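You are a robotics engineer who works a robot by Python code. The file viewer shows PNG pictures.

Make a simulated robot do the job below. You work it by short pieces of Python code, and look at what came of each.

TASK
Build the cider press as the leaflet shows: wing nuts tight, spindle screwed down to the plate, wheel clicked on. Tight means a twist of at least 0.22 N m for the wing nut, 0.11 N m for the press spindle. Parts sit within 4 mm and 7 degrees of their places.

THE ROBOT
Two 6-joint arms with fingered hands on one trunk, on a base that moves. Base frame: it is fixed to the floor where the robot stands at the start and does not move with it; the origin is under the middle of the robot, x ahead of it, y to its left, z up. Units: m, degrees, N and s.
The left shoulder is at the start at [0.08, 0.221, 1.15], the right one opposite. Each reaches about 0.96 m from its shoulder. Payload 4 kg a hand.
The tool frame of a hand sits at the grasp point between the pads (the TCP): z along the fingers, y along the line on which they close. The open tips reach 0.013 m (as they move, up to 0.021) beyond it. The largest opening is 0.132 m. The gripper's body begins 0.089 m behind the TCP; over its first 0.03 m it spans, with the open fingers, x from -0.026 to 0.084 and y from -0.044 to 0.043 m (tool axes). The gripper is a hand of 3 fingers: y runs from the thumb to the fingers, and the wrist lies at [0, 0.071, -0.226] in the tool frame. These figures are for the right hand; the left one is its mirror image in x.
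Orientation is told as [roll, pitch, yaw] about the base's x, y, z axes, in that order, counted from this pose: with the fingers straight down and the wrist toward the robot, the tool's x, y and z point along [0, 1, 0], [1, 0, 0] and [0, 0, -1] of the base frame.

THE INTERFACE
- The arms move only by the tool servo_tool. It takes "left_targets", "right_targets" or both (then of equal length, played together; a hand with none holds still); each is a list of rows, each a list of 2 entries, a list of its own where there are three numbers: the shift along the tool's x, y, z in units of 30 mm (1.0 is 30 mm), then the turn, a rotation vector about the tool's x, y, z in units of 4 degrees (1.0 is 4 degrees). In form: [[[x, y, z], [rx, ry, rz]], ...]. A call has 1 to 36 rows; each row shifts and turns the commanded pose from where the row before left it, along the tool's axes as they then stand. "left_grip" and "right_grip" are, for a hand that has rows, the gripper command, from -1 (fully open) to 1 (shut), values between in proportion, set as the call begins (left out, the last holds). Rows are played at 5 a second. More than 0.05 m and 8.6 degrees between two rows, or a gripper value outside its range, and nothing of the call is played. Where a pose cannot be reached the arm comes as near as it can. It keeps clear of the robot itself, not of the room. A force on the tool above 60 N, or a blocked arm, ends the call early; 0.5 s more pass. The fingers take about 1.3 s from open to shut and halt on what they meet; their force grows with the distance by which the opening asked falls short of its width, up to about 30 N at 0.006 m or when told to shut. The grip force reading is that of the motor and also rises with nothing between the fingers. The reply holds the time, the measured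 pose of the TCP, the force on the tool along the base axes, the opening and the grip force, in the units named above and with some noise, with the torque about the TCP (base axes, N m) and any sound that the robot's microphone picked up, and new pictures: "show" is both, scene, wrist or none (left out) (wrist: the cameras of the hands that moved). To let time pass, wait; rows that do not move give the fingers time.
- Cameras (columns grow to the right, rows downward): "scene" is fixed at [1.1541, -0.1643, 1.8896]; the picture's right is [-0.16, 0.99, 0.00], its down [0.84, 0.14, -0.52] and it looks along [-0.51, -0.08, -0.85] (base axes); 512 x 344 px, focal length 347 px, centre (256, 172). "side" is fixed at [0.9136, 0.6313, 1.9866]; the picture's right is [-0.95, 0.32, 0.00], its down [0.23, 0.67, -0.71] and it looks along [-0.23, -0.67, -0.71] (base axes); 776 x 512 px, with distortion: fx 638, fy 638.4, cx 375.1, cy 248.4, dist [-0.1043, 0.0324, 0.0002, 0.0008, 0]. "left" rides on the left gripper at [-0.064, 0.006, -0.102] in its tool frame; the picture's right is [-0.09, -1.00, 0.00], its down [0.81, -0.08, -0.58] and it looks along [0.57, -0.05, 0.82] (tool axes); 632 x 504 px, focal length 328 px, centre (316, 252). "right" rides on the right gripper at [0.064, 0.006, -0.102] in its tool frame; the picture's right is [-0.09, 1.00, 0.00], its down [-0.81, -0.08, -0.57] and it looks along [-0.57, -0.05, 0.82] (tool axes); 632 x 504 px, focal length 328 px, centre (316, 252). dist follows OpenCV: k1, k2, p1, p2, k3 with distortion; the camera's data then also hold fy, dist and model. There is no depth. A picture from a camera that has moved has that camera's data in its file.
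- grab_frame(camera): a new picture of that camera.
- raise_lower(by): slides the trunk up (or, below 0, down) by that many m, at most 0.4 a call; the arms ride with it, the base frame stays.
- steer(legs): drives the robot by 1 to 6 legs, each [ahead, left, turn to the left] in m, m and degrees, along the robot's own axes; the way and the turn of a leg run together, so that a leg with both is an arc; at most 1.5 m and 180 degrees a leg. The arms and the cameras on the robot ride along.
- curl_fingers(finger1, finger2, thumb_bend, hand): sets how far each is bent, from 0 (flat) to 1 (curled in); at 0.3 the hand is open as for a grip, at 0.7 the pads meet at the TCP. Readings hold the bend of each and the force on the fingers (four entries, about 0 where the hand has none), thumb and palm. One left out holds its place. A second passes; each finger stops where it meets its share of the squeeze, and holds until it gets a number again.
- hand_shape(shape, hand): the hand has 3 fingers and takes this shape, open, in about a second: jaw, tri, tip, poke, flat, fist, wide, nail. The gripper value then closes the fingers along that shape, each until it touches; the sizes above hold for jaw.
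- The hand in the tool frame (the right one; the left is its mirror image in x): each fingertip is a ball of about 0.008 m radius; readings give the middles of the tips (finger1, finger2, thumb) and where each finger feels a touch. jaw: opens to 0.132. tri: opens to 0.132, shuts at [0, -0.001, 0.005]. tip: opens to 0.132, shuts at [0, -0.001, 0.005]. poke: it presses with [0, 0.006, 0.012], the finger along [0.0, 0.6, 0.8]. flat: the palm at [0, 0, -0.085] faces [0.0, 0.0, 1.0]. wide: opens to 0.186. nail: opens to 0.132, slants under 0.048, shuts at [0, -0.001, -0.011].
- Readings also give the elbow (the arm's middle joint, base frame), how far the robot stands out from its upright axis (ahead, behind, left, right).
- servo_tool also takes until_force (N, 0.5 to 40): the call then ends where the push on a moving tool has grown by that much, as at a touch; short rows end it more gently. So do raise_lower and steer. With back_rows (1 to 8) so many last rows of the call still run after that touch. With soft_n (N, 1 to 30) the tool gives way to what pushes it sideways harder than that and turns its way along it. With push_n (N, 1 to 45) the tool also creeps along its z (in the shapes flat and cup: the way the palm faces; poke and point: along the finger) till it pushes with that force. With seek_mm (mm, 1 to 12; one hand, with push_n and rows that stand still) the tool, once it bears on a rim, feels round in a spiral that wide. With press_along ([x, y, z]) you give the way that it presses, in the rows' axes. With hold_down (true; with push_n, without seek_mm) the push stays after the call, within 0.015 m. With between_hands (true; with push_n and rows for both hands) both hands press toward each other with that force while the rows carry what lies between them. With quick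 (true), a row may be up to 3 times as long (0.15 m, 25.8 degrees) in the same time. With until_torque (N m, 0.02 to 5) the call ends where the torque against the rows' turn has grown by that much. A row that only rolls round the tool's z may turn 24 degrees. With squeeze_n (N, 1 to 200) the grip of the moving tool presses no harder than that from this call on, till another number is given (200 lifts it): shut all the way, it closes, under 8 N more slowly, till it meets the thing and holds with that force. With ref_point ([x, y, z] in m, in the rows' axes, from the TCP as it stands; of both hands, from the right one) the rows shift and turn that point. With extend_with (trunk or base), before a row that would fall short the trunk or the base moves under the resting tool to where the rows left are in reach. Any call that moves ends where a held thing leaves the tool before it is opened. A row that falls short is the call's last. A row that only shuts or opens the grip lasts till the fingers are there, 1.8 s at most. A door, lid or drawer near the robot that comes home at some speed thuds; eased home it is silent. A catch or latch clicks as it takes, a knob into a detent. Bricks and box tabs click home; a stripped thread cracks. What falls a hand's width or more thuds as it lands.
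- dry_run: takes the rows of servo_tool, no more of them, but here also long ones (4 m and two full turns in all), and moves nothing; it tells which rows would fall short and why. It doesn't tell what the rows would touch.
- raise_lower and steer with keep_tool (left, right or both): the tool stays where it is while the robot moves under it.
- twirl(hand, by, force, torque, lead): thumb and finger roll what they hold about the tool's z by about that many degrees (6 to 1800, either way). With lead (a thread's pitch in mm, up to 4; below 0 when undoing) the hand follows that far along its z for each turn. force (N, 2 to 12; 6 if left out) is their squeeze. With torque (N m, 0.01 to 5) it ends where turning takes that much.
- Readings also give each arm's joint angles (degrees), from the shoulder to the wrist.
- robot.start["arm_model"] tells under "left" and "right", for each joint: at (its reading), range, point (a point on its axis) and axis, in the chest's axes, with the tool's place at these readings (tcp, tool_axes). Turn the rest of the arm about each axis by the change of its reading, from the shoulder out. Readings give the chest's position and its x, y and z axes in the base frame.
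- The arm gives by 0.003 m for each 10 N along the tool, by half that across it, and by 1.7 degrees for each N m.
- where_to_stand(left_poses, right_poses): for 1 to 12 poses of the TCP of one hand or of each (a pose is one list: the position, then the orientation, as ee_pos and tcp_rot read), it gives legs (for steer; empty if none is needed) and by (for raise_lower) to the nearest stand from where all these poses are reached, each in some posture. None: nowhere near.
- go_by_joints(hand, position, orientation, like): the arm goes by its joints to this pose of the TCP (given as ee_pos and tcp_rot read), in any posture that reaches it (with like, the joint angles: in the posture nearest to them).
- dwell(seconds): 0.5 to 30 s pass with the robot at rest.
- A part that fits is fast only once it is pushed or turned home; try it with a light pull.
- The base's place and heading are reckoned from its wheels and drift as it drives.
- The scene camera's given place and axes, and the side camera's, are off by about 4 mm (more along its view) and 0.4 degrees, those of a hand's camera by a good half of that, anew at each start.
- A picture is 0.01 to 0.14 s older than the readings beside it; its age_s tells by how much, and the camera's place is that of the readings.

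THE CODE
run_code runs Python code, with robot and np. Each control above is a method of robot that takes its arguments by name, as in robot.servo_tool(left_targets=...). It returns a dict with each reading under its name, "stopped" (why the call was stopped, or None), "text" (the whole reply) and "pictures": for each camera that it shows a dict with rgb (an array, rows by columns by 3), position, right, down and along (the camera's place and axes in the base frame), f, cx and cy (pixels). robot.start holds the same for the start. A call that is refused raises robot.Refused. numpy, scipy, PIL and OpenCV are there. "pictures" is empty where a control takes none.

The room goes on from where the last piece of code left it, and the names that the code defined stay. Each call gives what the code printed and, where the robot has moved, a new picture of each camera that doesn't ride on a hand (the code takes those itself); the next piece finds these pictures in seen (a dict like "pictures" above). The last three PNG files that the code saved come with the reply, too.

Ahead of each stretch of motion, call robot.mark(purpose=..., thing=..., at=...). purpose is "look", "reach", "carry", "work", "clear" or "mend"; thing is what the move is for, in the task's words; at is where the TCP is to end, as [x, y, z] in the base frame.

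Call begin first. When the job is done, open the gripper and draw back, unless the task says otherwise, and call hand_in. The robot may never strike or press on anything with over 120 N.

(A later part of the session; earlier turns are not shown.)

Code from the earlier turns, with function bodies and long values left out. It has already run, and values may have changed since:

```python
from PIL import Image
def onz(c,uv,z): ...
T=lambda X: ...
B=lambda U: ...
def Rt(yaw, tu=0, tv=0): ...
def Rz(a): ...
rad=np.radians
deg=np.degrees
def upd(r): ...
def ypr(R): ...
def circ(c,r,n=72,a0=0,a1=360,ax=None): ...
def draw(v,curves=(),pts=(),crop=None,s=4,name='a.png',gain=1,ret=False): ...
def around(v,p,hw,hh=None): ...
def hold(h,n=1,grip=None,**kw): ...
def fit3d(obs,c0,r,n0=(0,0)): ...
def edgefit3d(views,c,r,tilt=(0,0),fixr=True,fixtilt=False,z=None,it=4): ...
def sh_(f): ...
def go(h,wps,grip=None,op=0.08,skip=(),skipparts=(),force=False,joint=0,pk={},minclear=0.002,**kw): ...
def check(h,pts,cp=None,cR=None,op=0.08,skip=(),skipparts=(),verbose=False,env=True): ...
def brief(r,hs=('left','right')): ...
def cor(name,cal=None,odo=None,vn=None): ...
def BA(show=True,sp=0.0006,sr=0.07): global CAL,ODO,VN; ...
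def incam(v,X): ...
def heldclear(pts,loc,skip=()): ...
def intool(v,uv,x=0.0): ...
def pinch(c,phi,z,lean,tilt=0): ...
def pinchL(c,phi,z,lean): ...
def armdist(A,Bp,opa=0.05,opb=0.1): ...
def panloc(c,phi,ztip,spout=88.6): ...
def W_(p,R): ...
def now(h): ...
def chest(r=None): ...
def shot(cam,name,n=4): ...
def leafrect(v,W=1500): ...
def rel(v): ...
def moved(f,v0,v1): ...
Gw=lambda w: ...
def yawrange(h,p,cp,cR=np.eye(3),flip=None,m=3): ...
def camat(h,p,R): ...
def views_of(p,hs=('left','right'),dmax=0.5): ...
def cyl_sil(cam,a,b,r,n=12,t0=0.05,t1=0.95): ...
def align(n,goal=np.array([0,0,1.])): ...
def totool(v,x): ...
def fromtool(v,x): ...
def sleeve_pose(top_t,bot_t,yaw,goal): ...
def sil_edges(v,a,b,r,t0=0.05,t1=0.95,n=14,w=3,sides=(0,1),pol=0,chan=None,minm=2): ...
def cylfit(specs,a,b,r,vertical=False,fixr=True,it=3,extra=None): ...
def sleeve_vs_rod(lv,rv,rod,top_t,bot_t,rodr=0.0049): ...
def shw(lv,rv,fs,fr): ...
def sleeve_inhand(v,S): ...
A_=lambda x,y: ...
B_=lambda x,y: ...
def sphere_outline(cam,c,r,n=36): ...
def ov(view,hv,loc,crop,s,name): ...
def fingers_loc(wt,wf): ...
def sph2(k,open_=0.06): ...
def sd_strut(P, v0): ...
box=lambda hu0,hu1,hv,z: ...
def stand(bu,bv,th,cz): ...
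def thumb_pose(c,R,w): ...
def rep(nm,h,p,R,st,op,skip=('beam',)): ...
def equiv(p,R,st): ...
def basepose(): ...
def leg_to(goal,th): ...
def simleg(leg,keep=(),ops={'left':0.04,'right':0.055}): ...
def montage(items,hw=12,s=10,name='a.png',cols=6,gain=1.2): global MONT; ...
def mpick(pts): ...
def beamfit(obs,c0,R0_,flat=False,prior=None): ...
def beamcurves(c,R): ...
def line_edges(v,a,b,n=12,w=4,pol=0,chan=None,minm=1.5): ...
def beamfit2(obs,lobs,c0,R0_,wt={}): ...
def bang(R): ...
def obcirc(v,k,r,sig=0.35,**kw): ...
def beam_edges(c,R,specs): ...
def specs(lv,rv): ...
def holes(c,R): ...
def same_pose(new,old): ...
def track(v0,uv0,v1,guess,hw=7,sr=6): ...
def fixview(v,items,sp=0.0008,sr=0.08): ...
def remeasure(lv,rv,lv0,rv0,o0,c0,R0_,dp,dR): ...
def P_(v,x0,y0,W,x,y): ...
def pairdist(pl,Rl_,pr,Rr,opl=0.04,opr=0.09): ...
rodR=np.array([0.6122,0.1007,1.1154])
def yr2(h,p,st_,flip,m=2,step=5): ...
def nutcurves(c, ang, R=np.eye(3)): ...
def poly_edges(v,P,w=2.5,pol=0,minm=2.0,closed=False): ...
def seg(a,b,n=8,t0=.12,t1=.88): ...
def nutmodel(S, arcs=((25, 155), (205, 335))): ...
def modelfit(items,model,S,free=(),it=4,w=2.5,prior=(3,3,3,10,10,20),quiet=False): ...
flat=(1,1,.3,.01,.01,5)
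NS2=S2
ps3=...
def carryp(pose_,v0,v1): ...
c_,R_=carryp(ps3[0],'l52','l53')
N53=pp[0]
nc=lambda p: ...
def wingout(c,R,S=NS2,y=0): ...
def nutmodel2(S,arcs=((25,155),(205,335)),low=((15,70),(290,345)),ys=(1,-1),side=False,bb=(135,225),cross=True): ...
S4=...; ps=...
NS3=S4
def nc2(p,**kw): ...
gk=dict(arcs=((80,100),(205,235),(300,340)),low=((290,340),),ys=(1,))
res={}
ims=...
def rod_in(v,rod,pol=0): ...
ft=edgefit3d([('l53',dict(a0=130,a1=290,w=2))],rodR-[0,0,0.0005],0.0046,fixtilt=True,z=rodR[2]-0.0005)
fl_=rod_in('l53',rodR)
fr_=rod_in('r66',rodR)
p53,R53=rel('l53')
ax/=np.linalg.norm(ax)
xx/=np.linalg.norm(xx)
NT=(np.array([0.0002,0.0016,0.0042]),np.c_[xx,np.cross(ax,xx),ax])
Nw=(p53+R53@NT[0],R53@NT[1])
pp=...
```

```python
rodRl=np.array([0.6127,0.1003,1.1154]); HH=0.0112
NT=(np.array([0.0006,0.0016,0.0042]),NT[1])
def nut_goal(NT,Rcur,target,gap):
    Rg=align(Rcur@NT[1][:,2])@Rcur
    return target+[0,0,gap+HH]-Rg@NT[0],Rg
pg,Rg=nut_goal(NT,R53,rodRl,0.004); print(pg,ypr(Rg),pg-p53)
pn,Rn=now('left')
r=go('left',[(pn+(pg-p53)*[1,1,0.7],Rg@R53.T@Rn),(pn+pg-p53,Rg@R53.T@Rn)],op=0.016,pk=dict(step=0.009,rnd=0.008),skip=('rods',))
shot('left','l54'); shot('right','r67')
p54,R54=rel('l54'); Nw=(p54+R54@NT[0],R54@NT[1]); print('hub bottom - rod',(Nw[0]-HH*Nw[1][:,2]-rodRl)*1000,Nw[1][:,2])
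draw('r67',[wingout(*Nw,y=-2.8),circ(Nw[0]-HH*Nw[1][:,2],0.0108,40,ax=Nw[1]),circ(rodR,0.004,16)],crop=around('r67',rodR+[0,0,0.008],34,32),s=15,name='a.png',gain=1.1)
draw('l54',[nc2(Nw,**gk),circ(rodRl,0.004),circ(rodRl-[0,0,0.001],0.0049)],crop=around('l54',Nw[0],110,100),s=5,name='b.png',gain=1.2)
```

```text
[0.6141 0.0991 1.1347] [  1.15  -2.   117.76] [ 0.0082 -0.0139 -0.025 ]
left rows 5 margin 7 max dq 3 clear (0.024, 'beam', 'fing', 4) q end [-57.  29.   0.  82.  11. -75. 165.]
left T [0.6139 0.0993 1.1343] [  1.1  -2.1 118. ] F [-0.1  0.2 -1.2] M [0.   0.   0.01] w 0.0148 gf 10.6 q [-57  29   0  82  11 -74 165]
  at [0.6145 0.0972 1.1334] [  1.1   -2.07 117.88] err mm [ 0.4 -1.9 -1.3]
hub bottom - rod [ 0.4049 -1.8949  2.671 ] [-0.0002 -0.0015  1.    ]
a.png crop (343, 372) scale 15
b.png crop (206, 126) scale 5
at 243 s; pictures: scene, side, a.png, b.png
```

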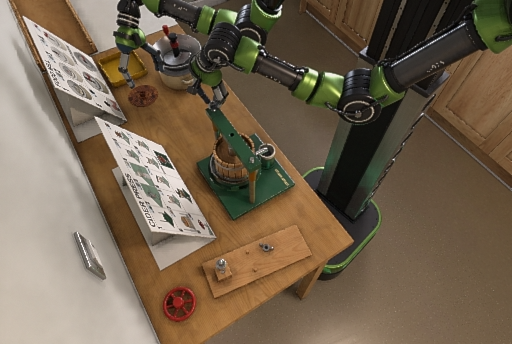

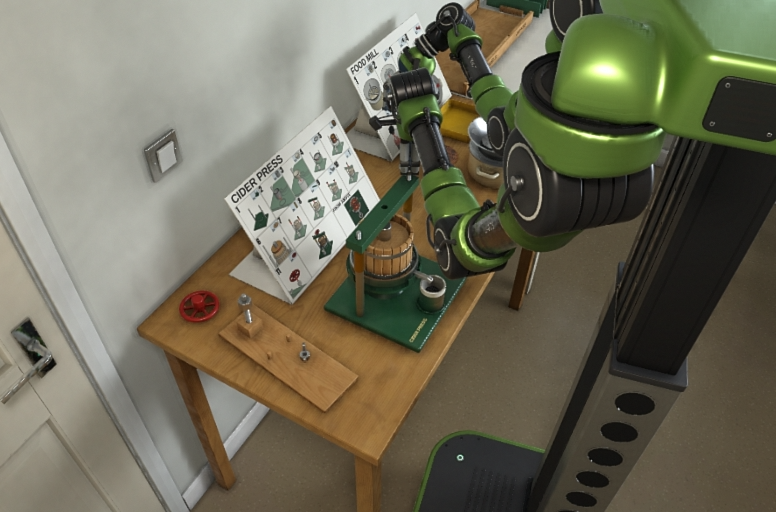

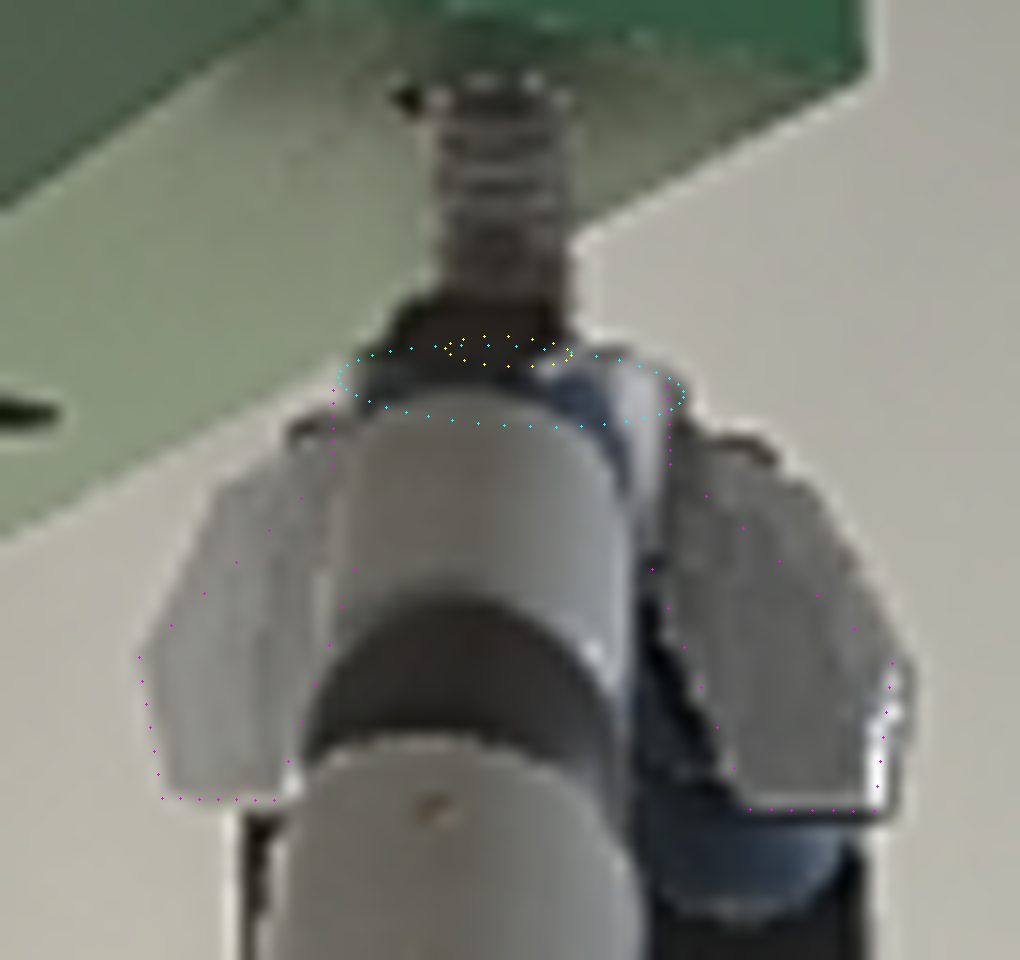

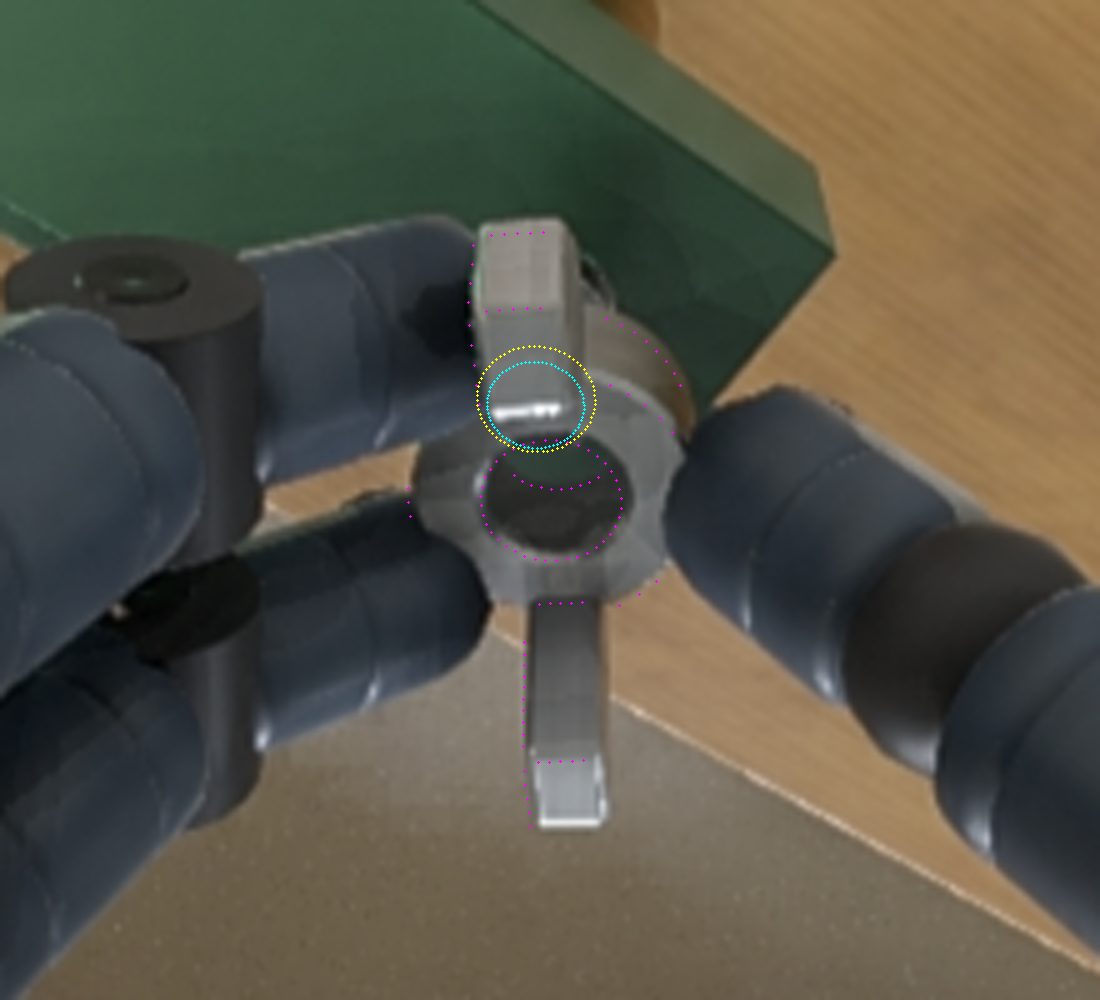

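```python
zb=1.0983
def beam_lines(v,ptsA,ptsB):
    """two top edges given by rough pixel ends -> corner on z=zb"""
    L=[]
    for a,b in (ptsA,ptsB):
        A3,B3=onz(cor(v),a,zb),onz(cor(v),b,zb); E=line_edges(v,A3,B3,n=24,w=2.5)
        P=np.array([onz(cor(v),e,zb)[:2] for e in E]); m=P.mean(0); d=np.linalg.svd(P-m)[2][0]; rs=(P-m)@[-d[1],d[0]]; k=np.abs(rs)<max(2*rs.std(),1e-4); P=P[k]; m=P.mean(0); d=np.linalg.svd(P-m)[2][0]
        L.append((m,d)); print(v,'ang',deg(np.arctan2(d[1],d[0]))%180,'rms mm',((P-m)@[-d[1],d[0]]).std()*1e3)
    t=np.linalg.solve(np.c_[L[0][1],-L[1][1]],L[1][0]-L[0][0]); return L[0][0]+t[0]*L[0][1]
q=lambda x,y,o:(o[0]+x/5,o[1]+y/5)
o3=(206,124);o4=(206,126)
k3=beam_lines('l53',(q(725,8,o3),q(935,161,o3)),(q(940,182,o3),q(785,375,o3)))
k4=beam_lines('l54',(q(490,10,o4),q(820,241,o4)),(q(826,264,o4),q(722,395,o4)))
print(k3,k4,(k4-k3)*1000)
_,pp=modelfit([dict(views=['l54'],c=Nw[0],R=Nw[1],kw=gk,prior=(.3,.3,.15,2,2,20))],nutmodel2,NS3,it=6); print(totool('l54',pp[0][0]),R54.T@pp[0][1][:,2],R54.T@pp[0][1][:,0])
rod54=rodRl+np.r_[k4-k3,0]
hb=pp[0][0]-HH*pp[0][1][:,2]; print('hub bottom - rod',(hb-rod54)*1000,'tool',R54.T@(hb-rod54)*1000)
draw('l54',[nc2(pp[0],**gk),circ(rod54,0.004),circ(rod54-[0,0,0.001],0.0049)],crop=around('l54',Nw[0]-[0,0,0.012],40,50),s=11,name='b.png',gain=1.6)
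```

```text
l53 ang 89.30748374132537 rms mm 0.02118191481438693
l53 ang 179.30432961981896 rms mm 0.026739181838988674
l54 ang 89.43796630526106 rms mm 0.02778745755249293
l54 ang 179.45619249703844 rms mm 0.03041431438451735
[0.6323 0.0828] [0.6325 0.0822] [ 0.2125 -0.5937]
n 109 med 0.24 {}
[-0.0004  0.0014  0.0038] [ 0.015   0.0301 -0.9994] [-0.9837  0.1796 -0.0094]
hub bottom - rod [ 1.0759 -1.0123  3.0389] tool [-0.4183 -1.287  -3.0961]
b.png crop (277, 161) scale 11
at 243 s; pictures: b.png
```

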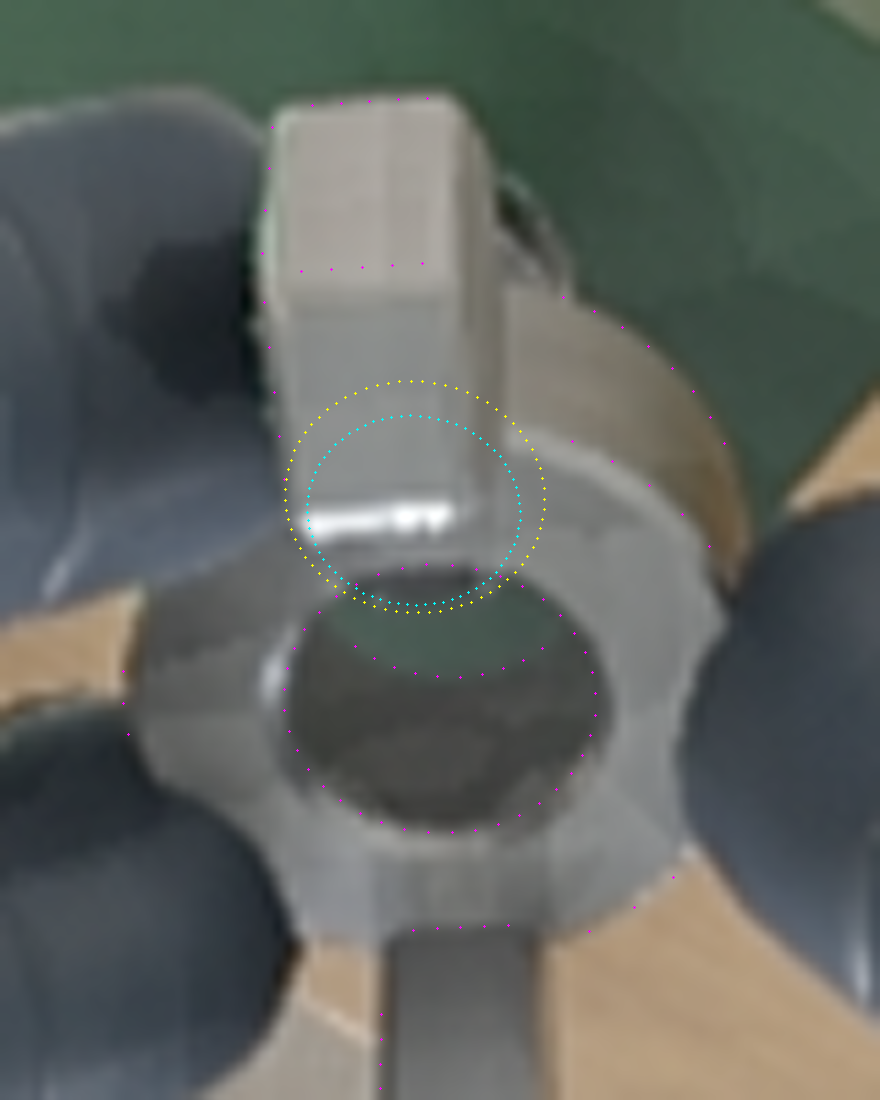

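```python
pn,Rn=now('left'); dxy=Rn@np.array([0,0.0014,0]); dxy[2]=0
r=go('left',[(pn+dxy+[0,0,-0.001],Rn),(pn+dxy+[0,0,-0.009],Rn)],op=0.016,pk=dict(step=0.0012,rnd=0.001,ease=False),skip=('rods',),until_force=3)
r=hold('left',3); print(T(r['left_mean force']) if 'left_mean force' in r else '',r['left_finger forces'])
shot('left','l55'); shot('right','r68')
p55,R55=rel('l55'); Nw=carryp(pp[0],'l54','l55')
_,pp5=modelfit([dict(views=['l55'],c=Nw[0],R=Nw[1],kw=gk,prior=(.3,.3,.15,2,2,20))],nutmodel2,NS3,it=6); print(p55,totool('l55',pp5[0][0]),R55.T@pp5[0][1][:,2],pp5[0][1][:,2])
draw('r68',[wingout(*Nw,y=-2.8),circ(Nw[0]-HH*Nw[1][:,2],0.0108,40,ax=Nw[1]),circ(rodR,0.004,16)],crop=around('r68',rodR+[0,0,0.006],34,32),s=15,name='a.png',gain=1.1)
draw('l55',[nc2(pp5[0],**gk),circ(rod54,0.004)],crop=around('l55',Nw[0],110,100),s=5,name='b.png',gain=1.4)
```

```text
left rows 9 margin 7 max dq 0 clear (0.013, 'beam', 'fing', 8) q end [-57.  29.   0.  81.  11. -73. 165.]
left T [0.6147 0.1015 1.1253] [  1.1  -2.1 118. ] F [-1.4  1.5  0.6] M [ 0.056  0.018 -0.03 ] w 0.0148 gf 10.5 q [-57  29   0  81  11 -73 165]
  at [0.6154 0.0981 1.1258] [  1.03  -2.12 117.8 ] err mm [ 1.5 -0.3  1.4]
left T [0.6156 0.0992 1.1243] [  1.1  -2.1 118. ] F [0.6 0.1 0.3] M [0.021 0.008 0.01 ] w 0.0149 gf 10.3 q [-57  29   0  81  11 -73 165]
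[-0.3932  0.1743 -0.34  ] [4.6, 6.1, 0.0, 0.0, 8.4, 0.0]
n 100 med 0.19 {}
[0.6141 0.0998 1.1237] [-0.0005  0.0014  0.0037] [ 0.009   0.0264 -0.9996] [ 0.0131 -0.0058  0.9999]
a.png crop (343, 370) scale 15
b.png crop (206, 124) scale 5
at 246 s; pictures: scene, side, a.png, b.png
```

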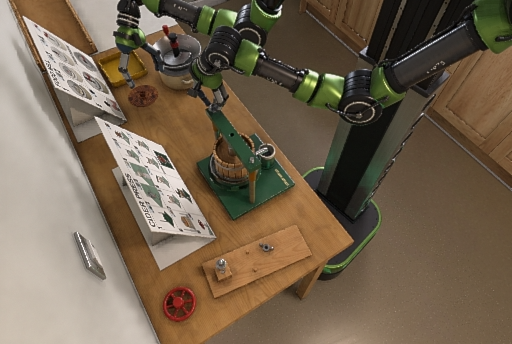

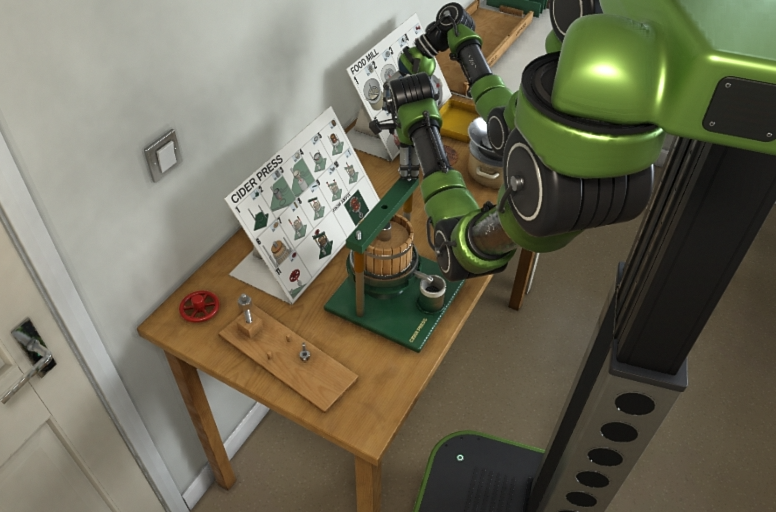

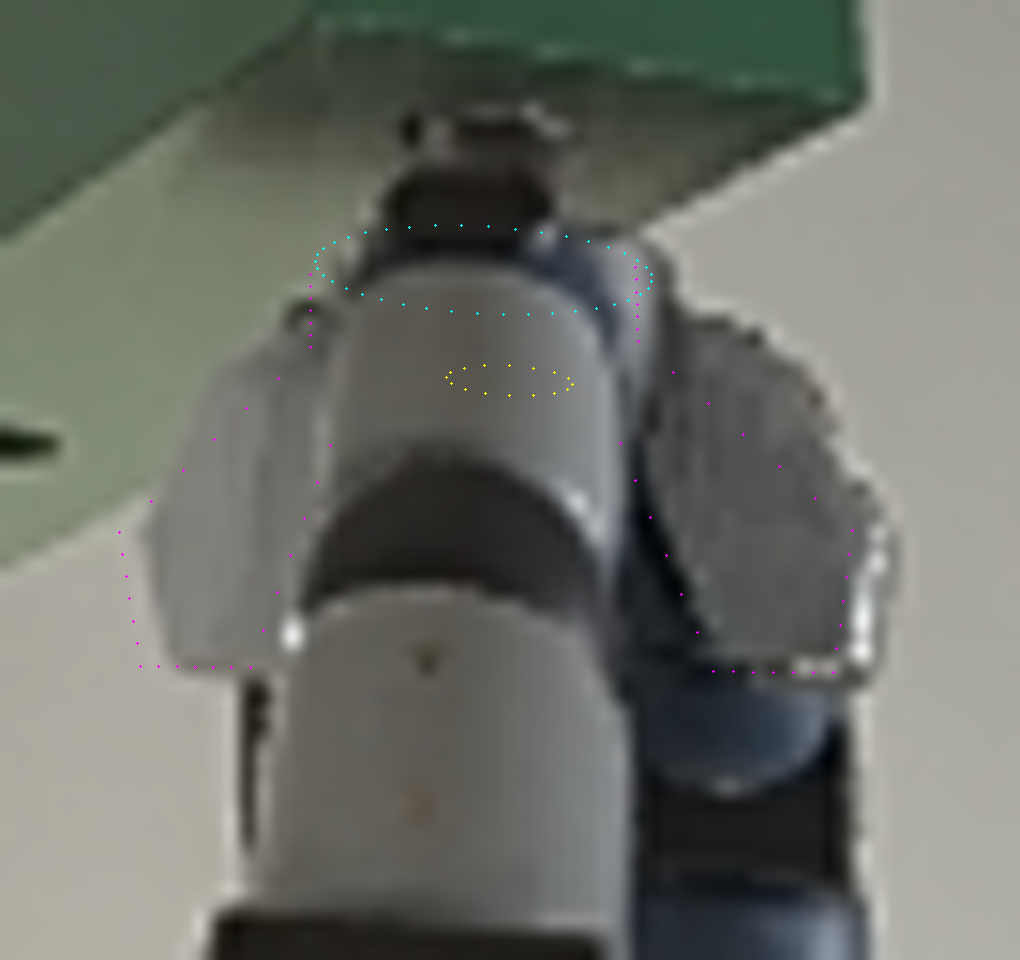

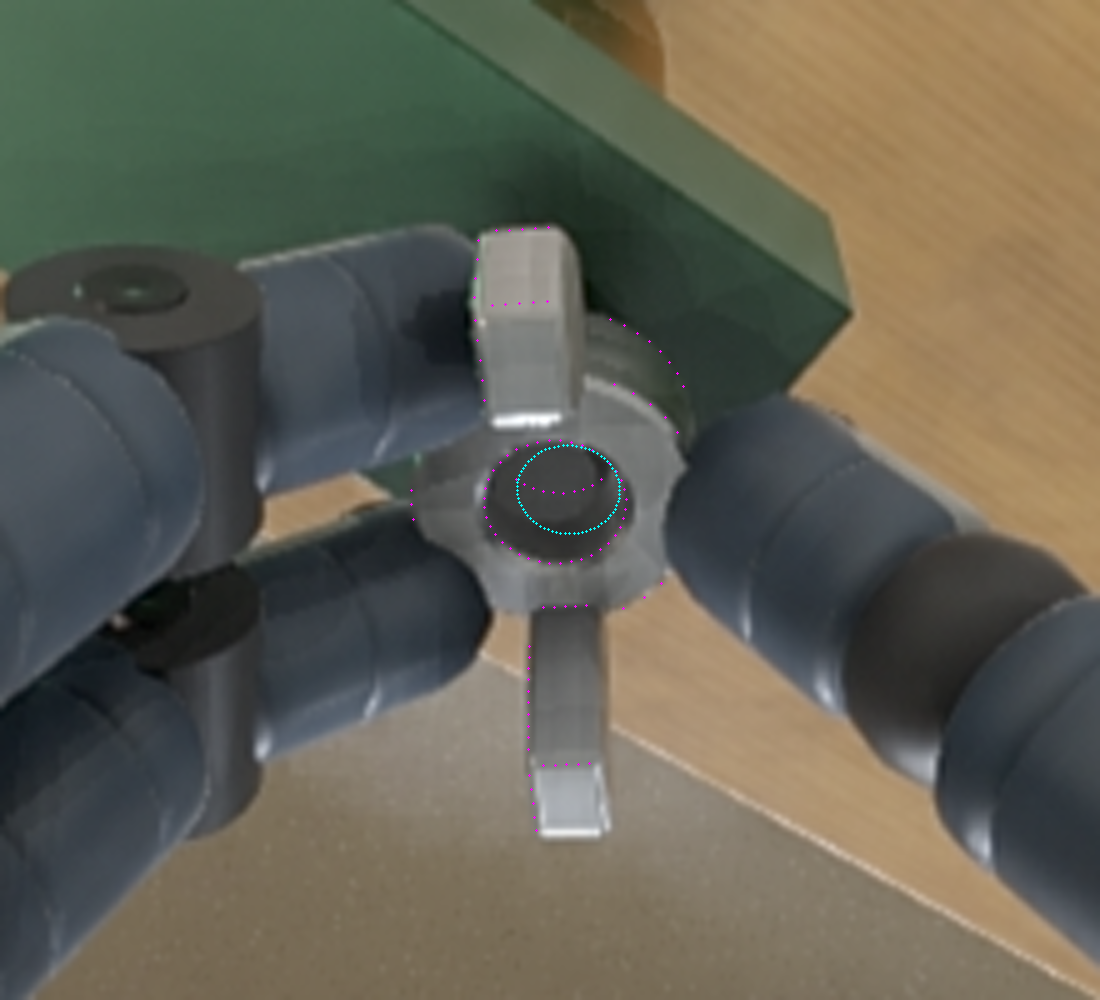

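```python
pn,Rn=now('left')
r=go('left',[(pn+[0,0,-0.008],Rn)],op=0.016,pk=dict(step=0.001,rnd=0.001,ease=False),skip=('rods',),until_force=2.5)
print(r['left_finger forces'])
shot('left','l56'); shot('right','r69')
p56,R56=rel('l56'); Nw=carryp(pp5[0],'l55','l56')
_,pp6=modelfit([dict(views=['l56'],c=Nw[0],R=Nw[1],kw=gk,prior=(.3,.3,.15,2,2,20))],nutmodel2,NS3,it=6); print(p56,totool('l56',pp6[0][0]),R56.T@pp6[0][1][:,2],pp6[0][1][:,2])
draw('r69',[wingout(*Nw,y=-2.8),circ(Nw[0]-HH*Nw[1][:,2],0.0108,40,ax=Nw[1]),circ(rodR,0.004,16)],crop=around('r69',rodR+[0,0,0.0],34,32),s=15,name='a.png',gain=1.1)
draw('l56',[],crop=around('l56',Nw[0],110,100),s=5,name='b.png',gain=1.4)
```

```text
left rows 9 margin 8 max dq 0 clear (0.005, 'beam', 'fing', 8) q end [-57.  28.   0.  80.  11. -72. 164.]
STOPPED: stopped in row 3 (left hand): the force on the tool changed by as much as was asked; the commanded pose now lies on the row's line, as far along as the tool got
left T [0.6146 0.1009 1.1237] [  1.   -2.2 117.9] F [-1.8  1.7 -1.8] M [ 0.007 -0.007 -0.01 ] w 0.0148 gf 13.2 q [-57  29   0  81  11 -73 165]
  at [0.6128 0.0985 1.1225] [  1.1   -2.11 117.76] err mm [-1.3 -1.3  6.8]
[6.6, 7.3, 0.1, 0.1, 9.3, 0.1]
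n 108 med 0.23 {}
[0.6128 0.0985 1.1225] [-0.0009  0.0015  0.0035] [ 0.0264  0.0293 -0.9992] [-0.0029 -0.0099  0.9999]
a.png crop (342, 363) scale 15
b.png crop (207, 124) scale 5
at 247 s; pictures: scene, side, a.png, b.png
```

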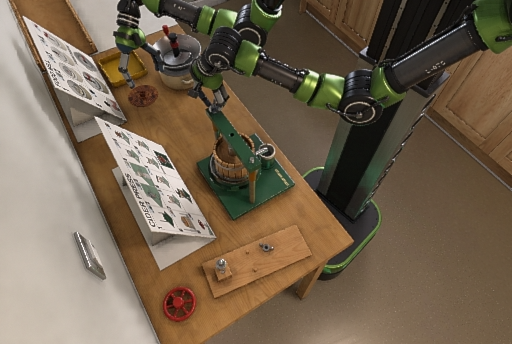

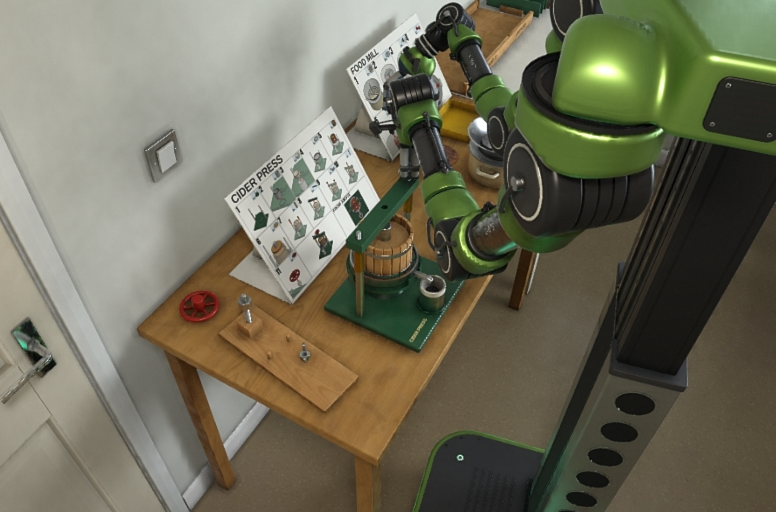

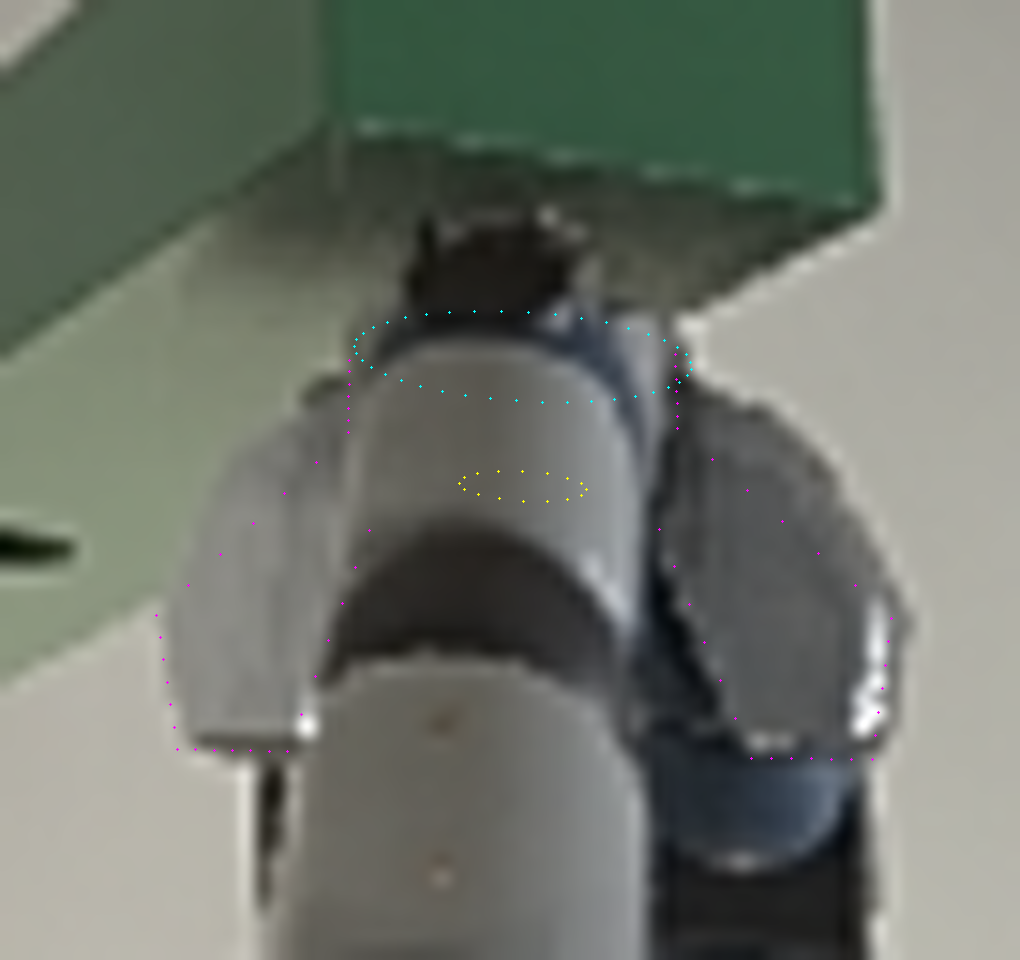

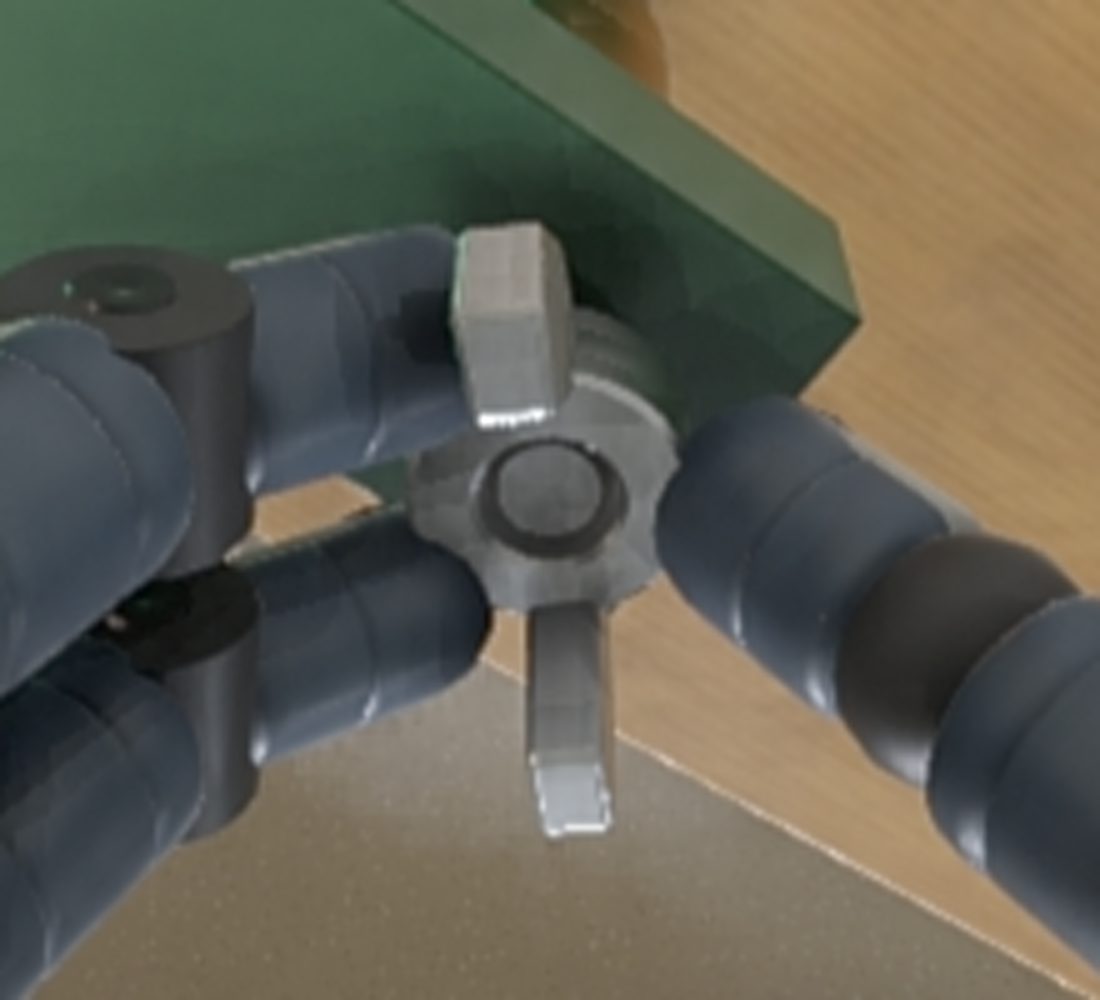

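```python
r=upd(robot.dwell(seconds=0.8)); brief(r,('left',)); print(r['text'])
```

```text
left T [0.6146 0.1008 1.1236] [  1.   -2.2 117.9] F [-2.6  1.  -4.2] M [-0.006 -0.022 -0.01 ] w 0.0148 gf 15.1 q [-57  29   0  81  11 -73 165]
clock: 247.9
left_ee_pos: [0.4827, -0.3935, 1.1236]
left_tcp_rot: [1.0, -2.2, 69.4]
left_contact_force: [-1.0, 2.6, -4.2]
left_mean force: [-0.33, 2.71, -2.48]
left_moment: [-0.02, -0.01, -0.01]
left_width: 0.0148
left_finger_force: 15.1
left_shape: jaw
left_bend: [0.68, 0.68, 0.65]
left_finger forces: [7.7, 8.3, 0.0, 0.0, 11.7, 0.1]
left_fingertips: [[-0.0123, 0.0121, 0.0044], [0.0119, 0.012, 0.0043], [-0.0002, -0.0156, 0.0035]]
left_touch: [[-0.0105, 0.0074, 0.0035], [0.0075, 0.0072, 0.0045], [-0.0009, -0.0094, 0.0026]]
left_joint angles: [-57.3, 28.8, 0.0, 80.7, 11.0, -73.0, 164.7]
left_elbow: [0.5307, 0.0012, 1.2724]
right_ee_pos: [0.3935, -0.6277, 1.1215]
right_tcp_rot: [-18.8, 6.5, 150.8]
right_contact_force: [0.2, -0.1, 0.1]
right_mean force: [0.11, -0.13, -0.15]
right_moment: [-0.03, 0.01, 0.0]
right_width: 0.0924
right_finger_force: 0.1
right_shape: wide
right_bend: [0.42, 0.42, 0.42]
right_finger forces: [0.1, 0.1, 0.0, 0.0, 0.0, 0.1]
right_fingertips: [[0.0112, 0.0533, 0.0047], [-0.0117, 0.054, 0.0049], [0.0, -0.0555, 0.0048]]
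right_joint angles: [53.8, 20.8, 0.0, 88.9, -130.9, 95.8, -44.2]
right_elbow: [0.2788, -0.3085, 1.2464]
trunk travel left (down, up): [-0.837, 0.003]
robot x, y, heading: [0.354, 0.0891, -37.3]
stands out: [0.538, 0.29, 0.316, 0.695]
chest position: [0.3542, 0.0813, 1.5839]
chest axes: [[0.7966, -0.6045, -0.0018], [0.6045, 0.7966, 0.0021], [0.0001, -0.0028, 1.0]]
at 248 s; pictures: scene, side
```

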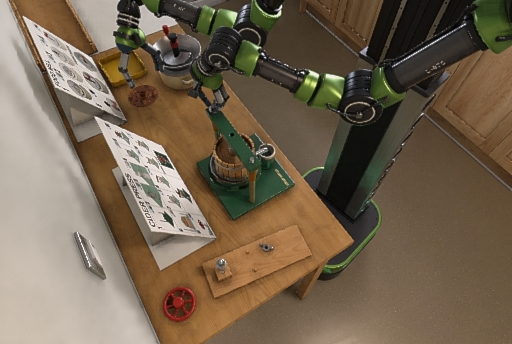

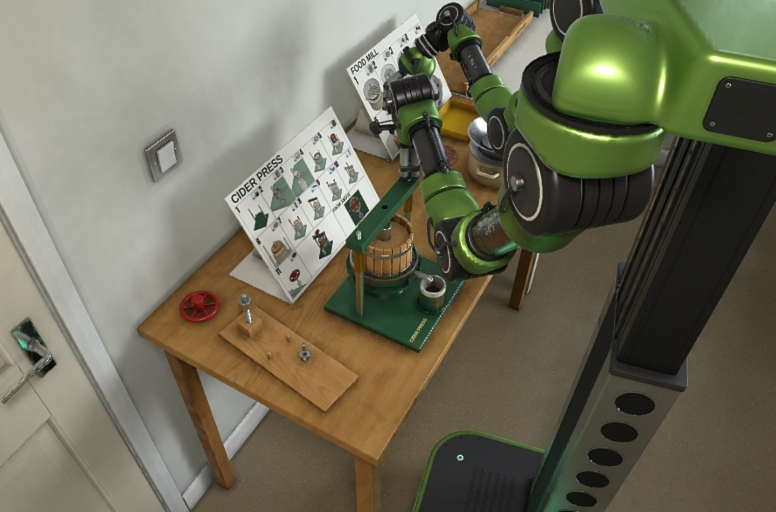

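```python
def twist(h,ang,refp,n,axis=np.array([0,0,1.]),dz=0.0,**kw):
    """clockwise from above by ang (deg) about the vertical through tool point refp"""
    p,R=now(h); a=R.T@(-axis)
    rows=[[[float(x) for x in a*dz/n/0.03],[float(x) for x in a*ang/n/4]]]*n
    r=upd(robot.servo_tool(**{h+'_targets':rows},ref_point=[float(x) for x in refp],**kw)); brief(r,(h,)); print(r[h+'_finger forces']); return r
robot.mark(purpose='work',thing='wing nut',at=[float(x) for x in B(rodR+[0,0,0.008])])
r=twist('left',92,[0.0,0.0015,0.009],13,soft_n=2,until_torque=0.15)
shot('left','l57'); shot('right','r70')
draw('r70',[],crop=around('r70',rodR+[0,0,0.0],44,38),s=12,name='a.png',gain=1.1)
draw('l57',[],crop=(207,124,427,324),s=5,name='b.png',gain=1.4)
```

```text
left T [0.6134 0.0996 1.1223] [ 1.2 -2.1 25.9] F [ 1.8  2.2 -3.5] M [ 0.017 -0.041  0.06 ] w 0.0149 gf 15.0 q [ -54   44    0   55   37 -110   79]
[7.2, 8.0, 0.0, 0.0, 10.9, 0.0]
a.png crop (333, 357) scale 12
b.png crop (207, 124) scale 5
at 251 s; pictures: scene, side, a.png, b.png
```

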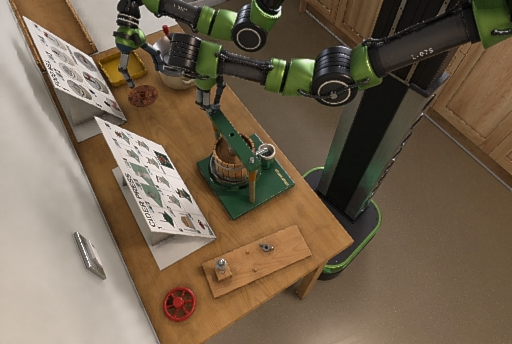

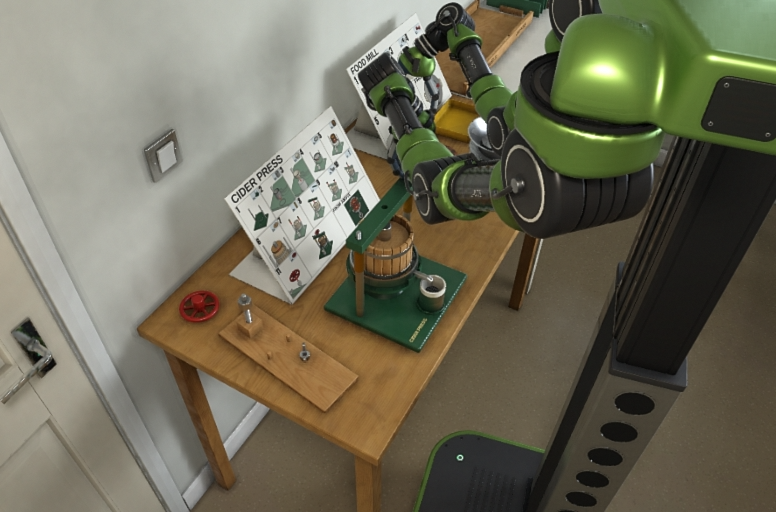

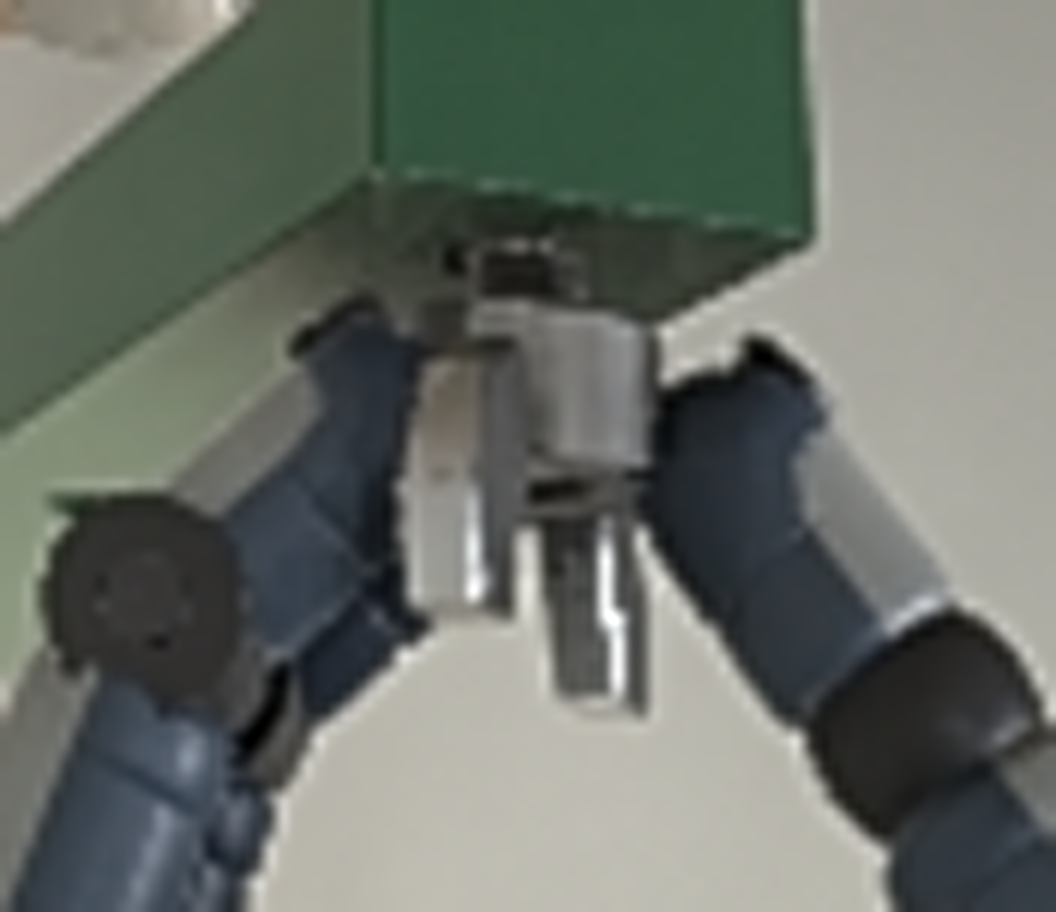

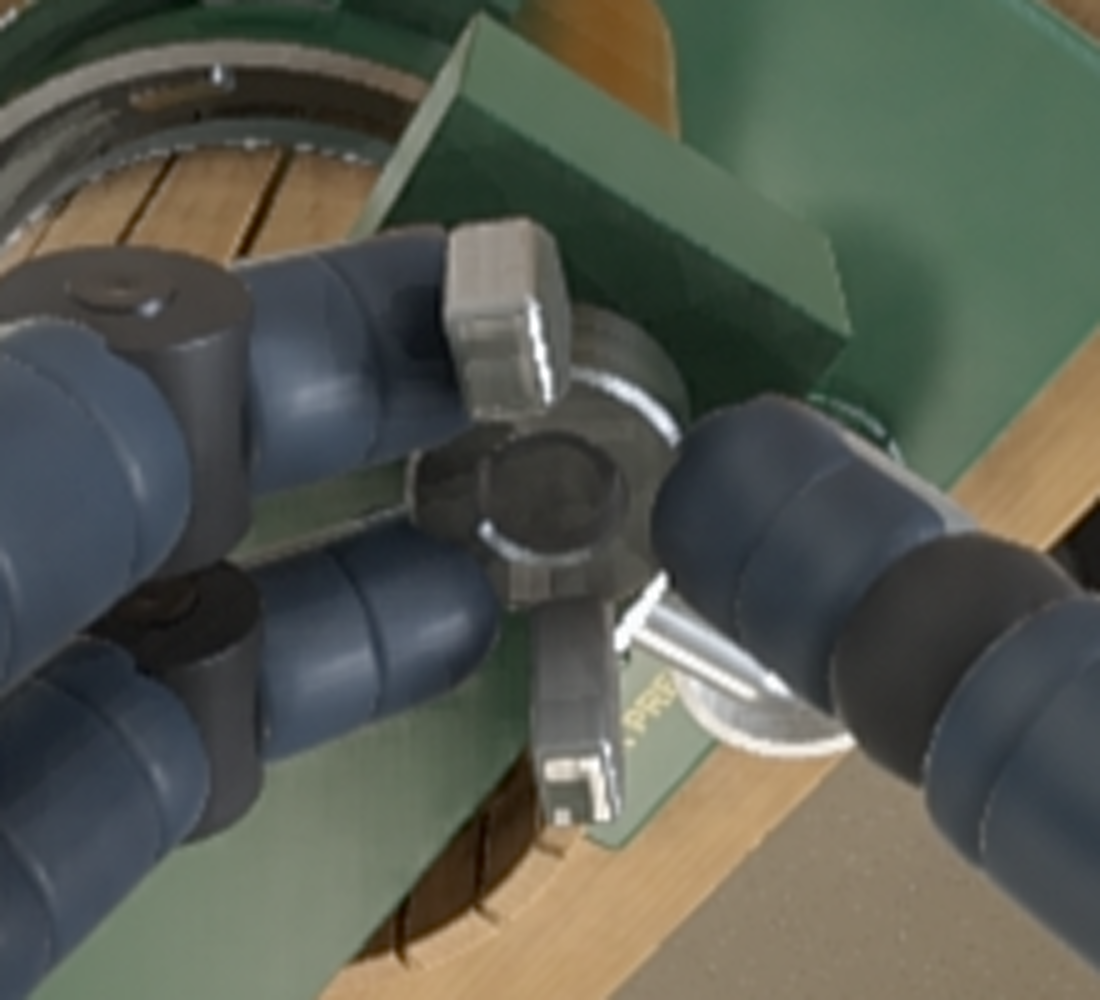

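```python
p57,R57=rel('l57'); Nw=carryp(pp6[0],'l56','l57')
_,pp7=modelfit([dict(views=['l57'],c=Nw[0],R=Nw[1],kw=gk,prior=(.5,.5,.3,1,1,20))],nutmodel2,NS3,it=6); N7=pp7[0]
print(N7[0],N7[1][:,2],'wing angle',deg(np.arctan2(N7[1][1,0],N7[1][0,0])))
def nutside(z,ang,rod):
    c=np.array([rod[0],rod[1],z]); R=Rz(rad(ang)); o=[]
    for y in (2.8,-2.8):
        for s in (1,-1):
            pl_=np.array([[9.4,y,0],[14.7,y,13],[22,y,13],[23.6,y,5.1],[18,y,-4.5],[10.8,y,-9]])*[s,1,1]*1e-3
            o+=[np.linspace(pl_[i],pl_[i+1],6) for i in range(5)]
    return [c+np.vstack(o)@R.T,circ(c,0.0108,40),circ(c-[0,0,HH],0.0108,40),circ([rod[0],rod[1],zb],0.006,20)]
a7=deg(np.arctan2(N7[1][1,0],N7[1][0,0]))
draw('r70',nutside(1.1175,a7,rodR),crop=around('r70',rodR+[0,0,0.0],30,30),s=16,name='a.png',gain=1.2)
WO=0.115; TH=np.array([0,-(WO/2+0.008),0.004])
def crankpose(rod,th,Rc,z,R): return np.array([rod[0]+Rc*np.cos(rad(th)),rod[1]+Rc*np.sin(rad(th)),z])-R@TH,R
for yaw in (45,60,75,90,105):
    pts=[crankpose(rodR,t,0.023,1.116,Rt(yaw)) for t in range(0,360,30)]
    print(yaw,end=' '); check('left',pts,op=WO,skip=('rods',)); print('   ',min(pairdist(*p,*now('right'),WO,0.092) for p in pts[::2]))
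```

```text
n 100 med 0.21 {}
[0.6153 0.0994 1.1191] [-0.0313 -0.0004  0.9995] wing angle -49.49444451896349
a.png crop (347, 365) scale 16
45 left rows 12 margin 8 max dq 4 clear (0.007, 'leaf', 'fing', 2) q end [ -46.   45.    0.   51.   40. -101.   86.]
    (0.133, 'fing', 'elbow')
60 left rows 12 margin 14 max dq 4 clear (0.007, 'leaf', 'fing', 2) q end [-46.  38.   0.  65.  40. -96. 102.]
    (0.132, 'fing', 'elbow')
75 left rows 12 margin 21 max dq 3 clear (0.009, 'beam', 'fing', 3) q end [-47.  31.   0.  75.  37. -90. 116.]
    (0.127, 'palm', 'elbow')
90 left rows 12 margin 28 max dq 3 clear (0.009, 'beam', 'fing', 0) q end [-49.  26.   0.  83.  31. -84. 131.]
    (0.115, 'palm', 'elbow')
105 left rows 12 margin 21 max dq 3 clear (0.009, 'beam', 'fing', 0) q end [-51.  23.   0.  89.  22. -78. 147.]
    (0.1, 'palm', 'elbow')
at 251 s; pictures: a.png
```

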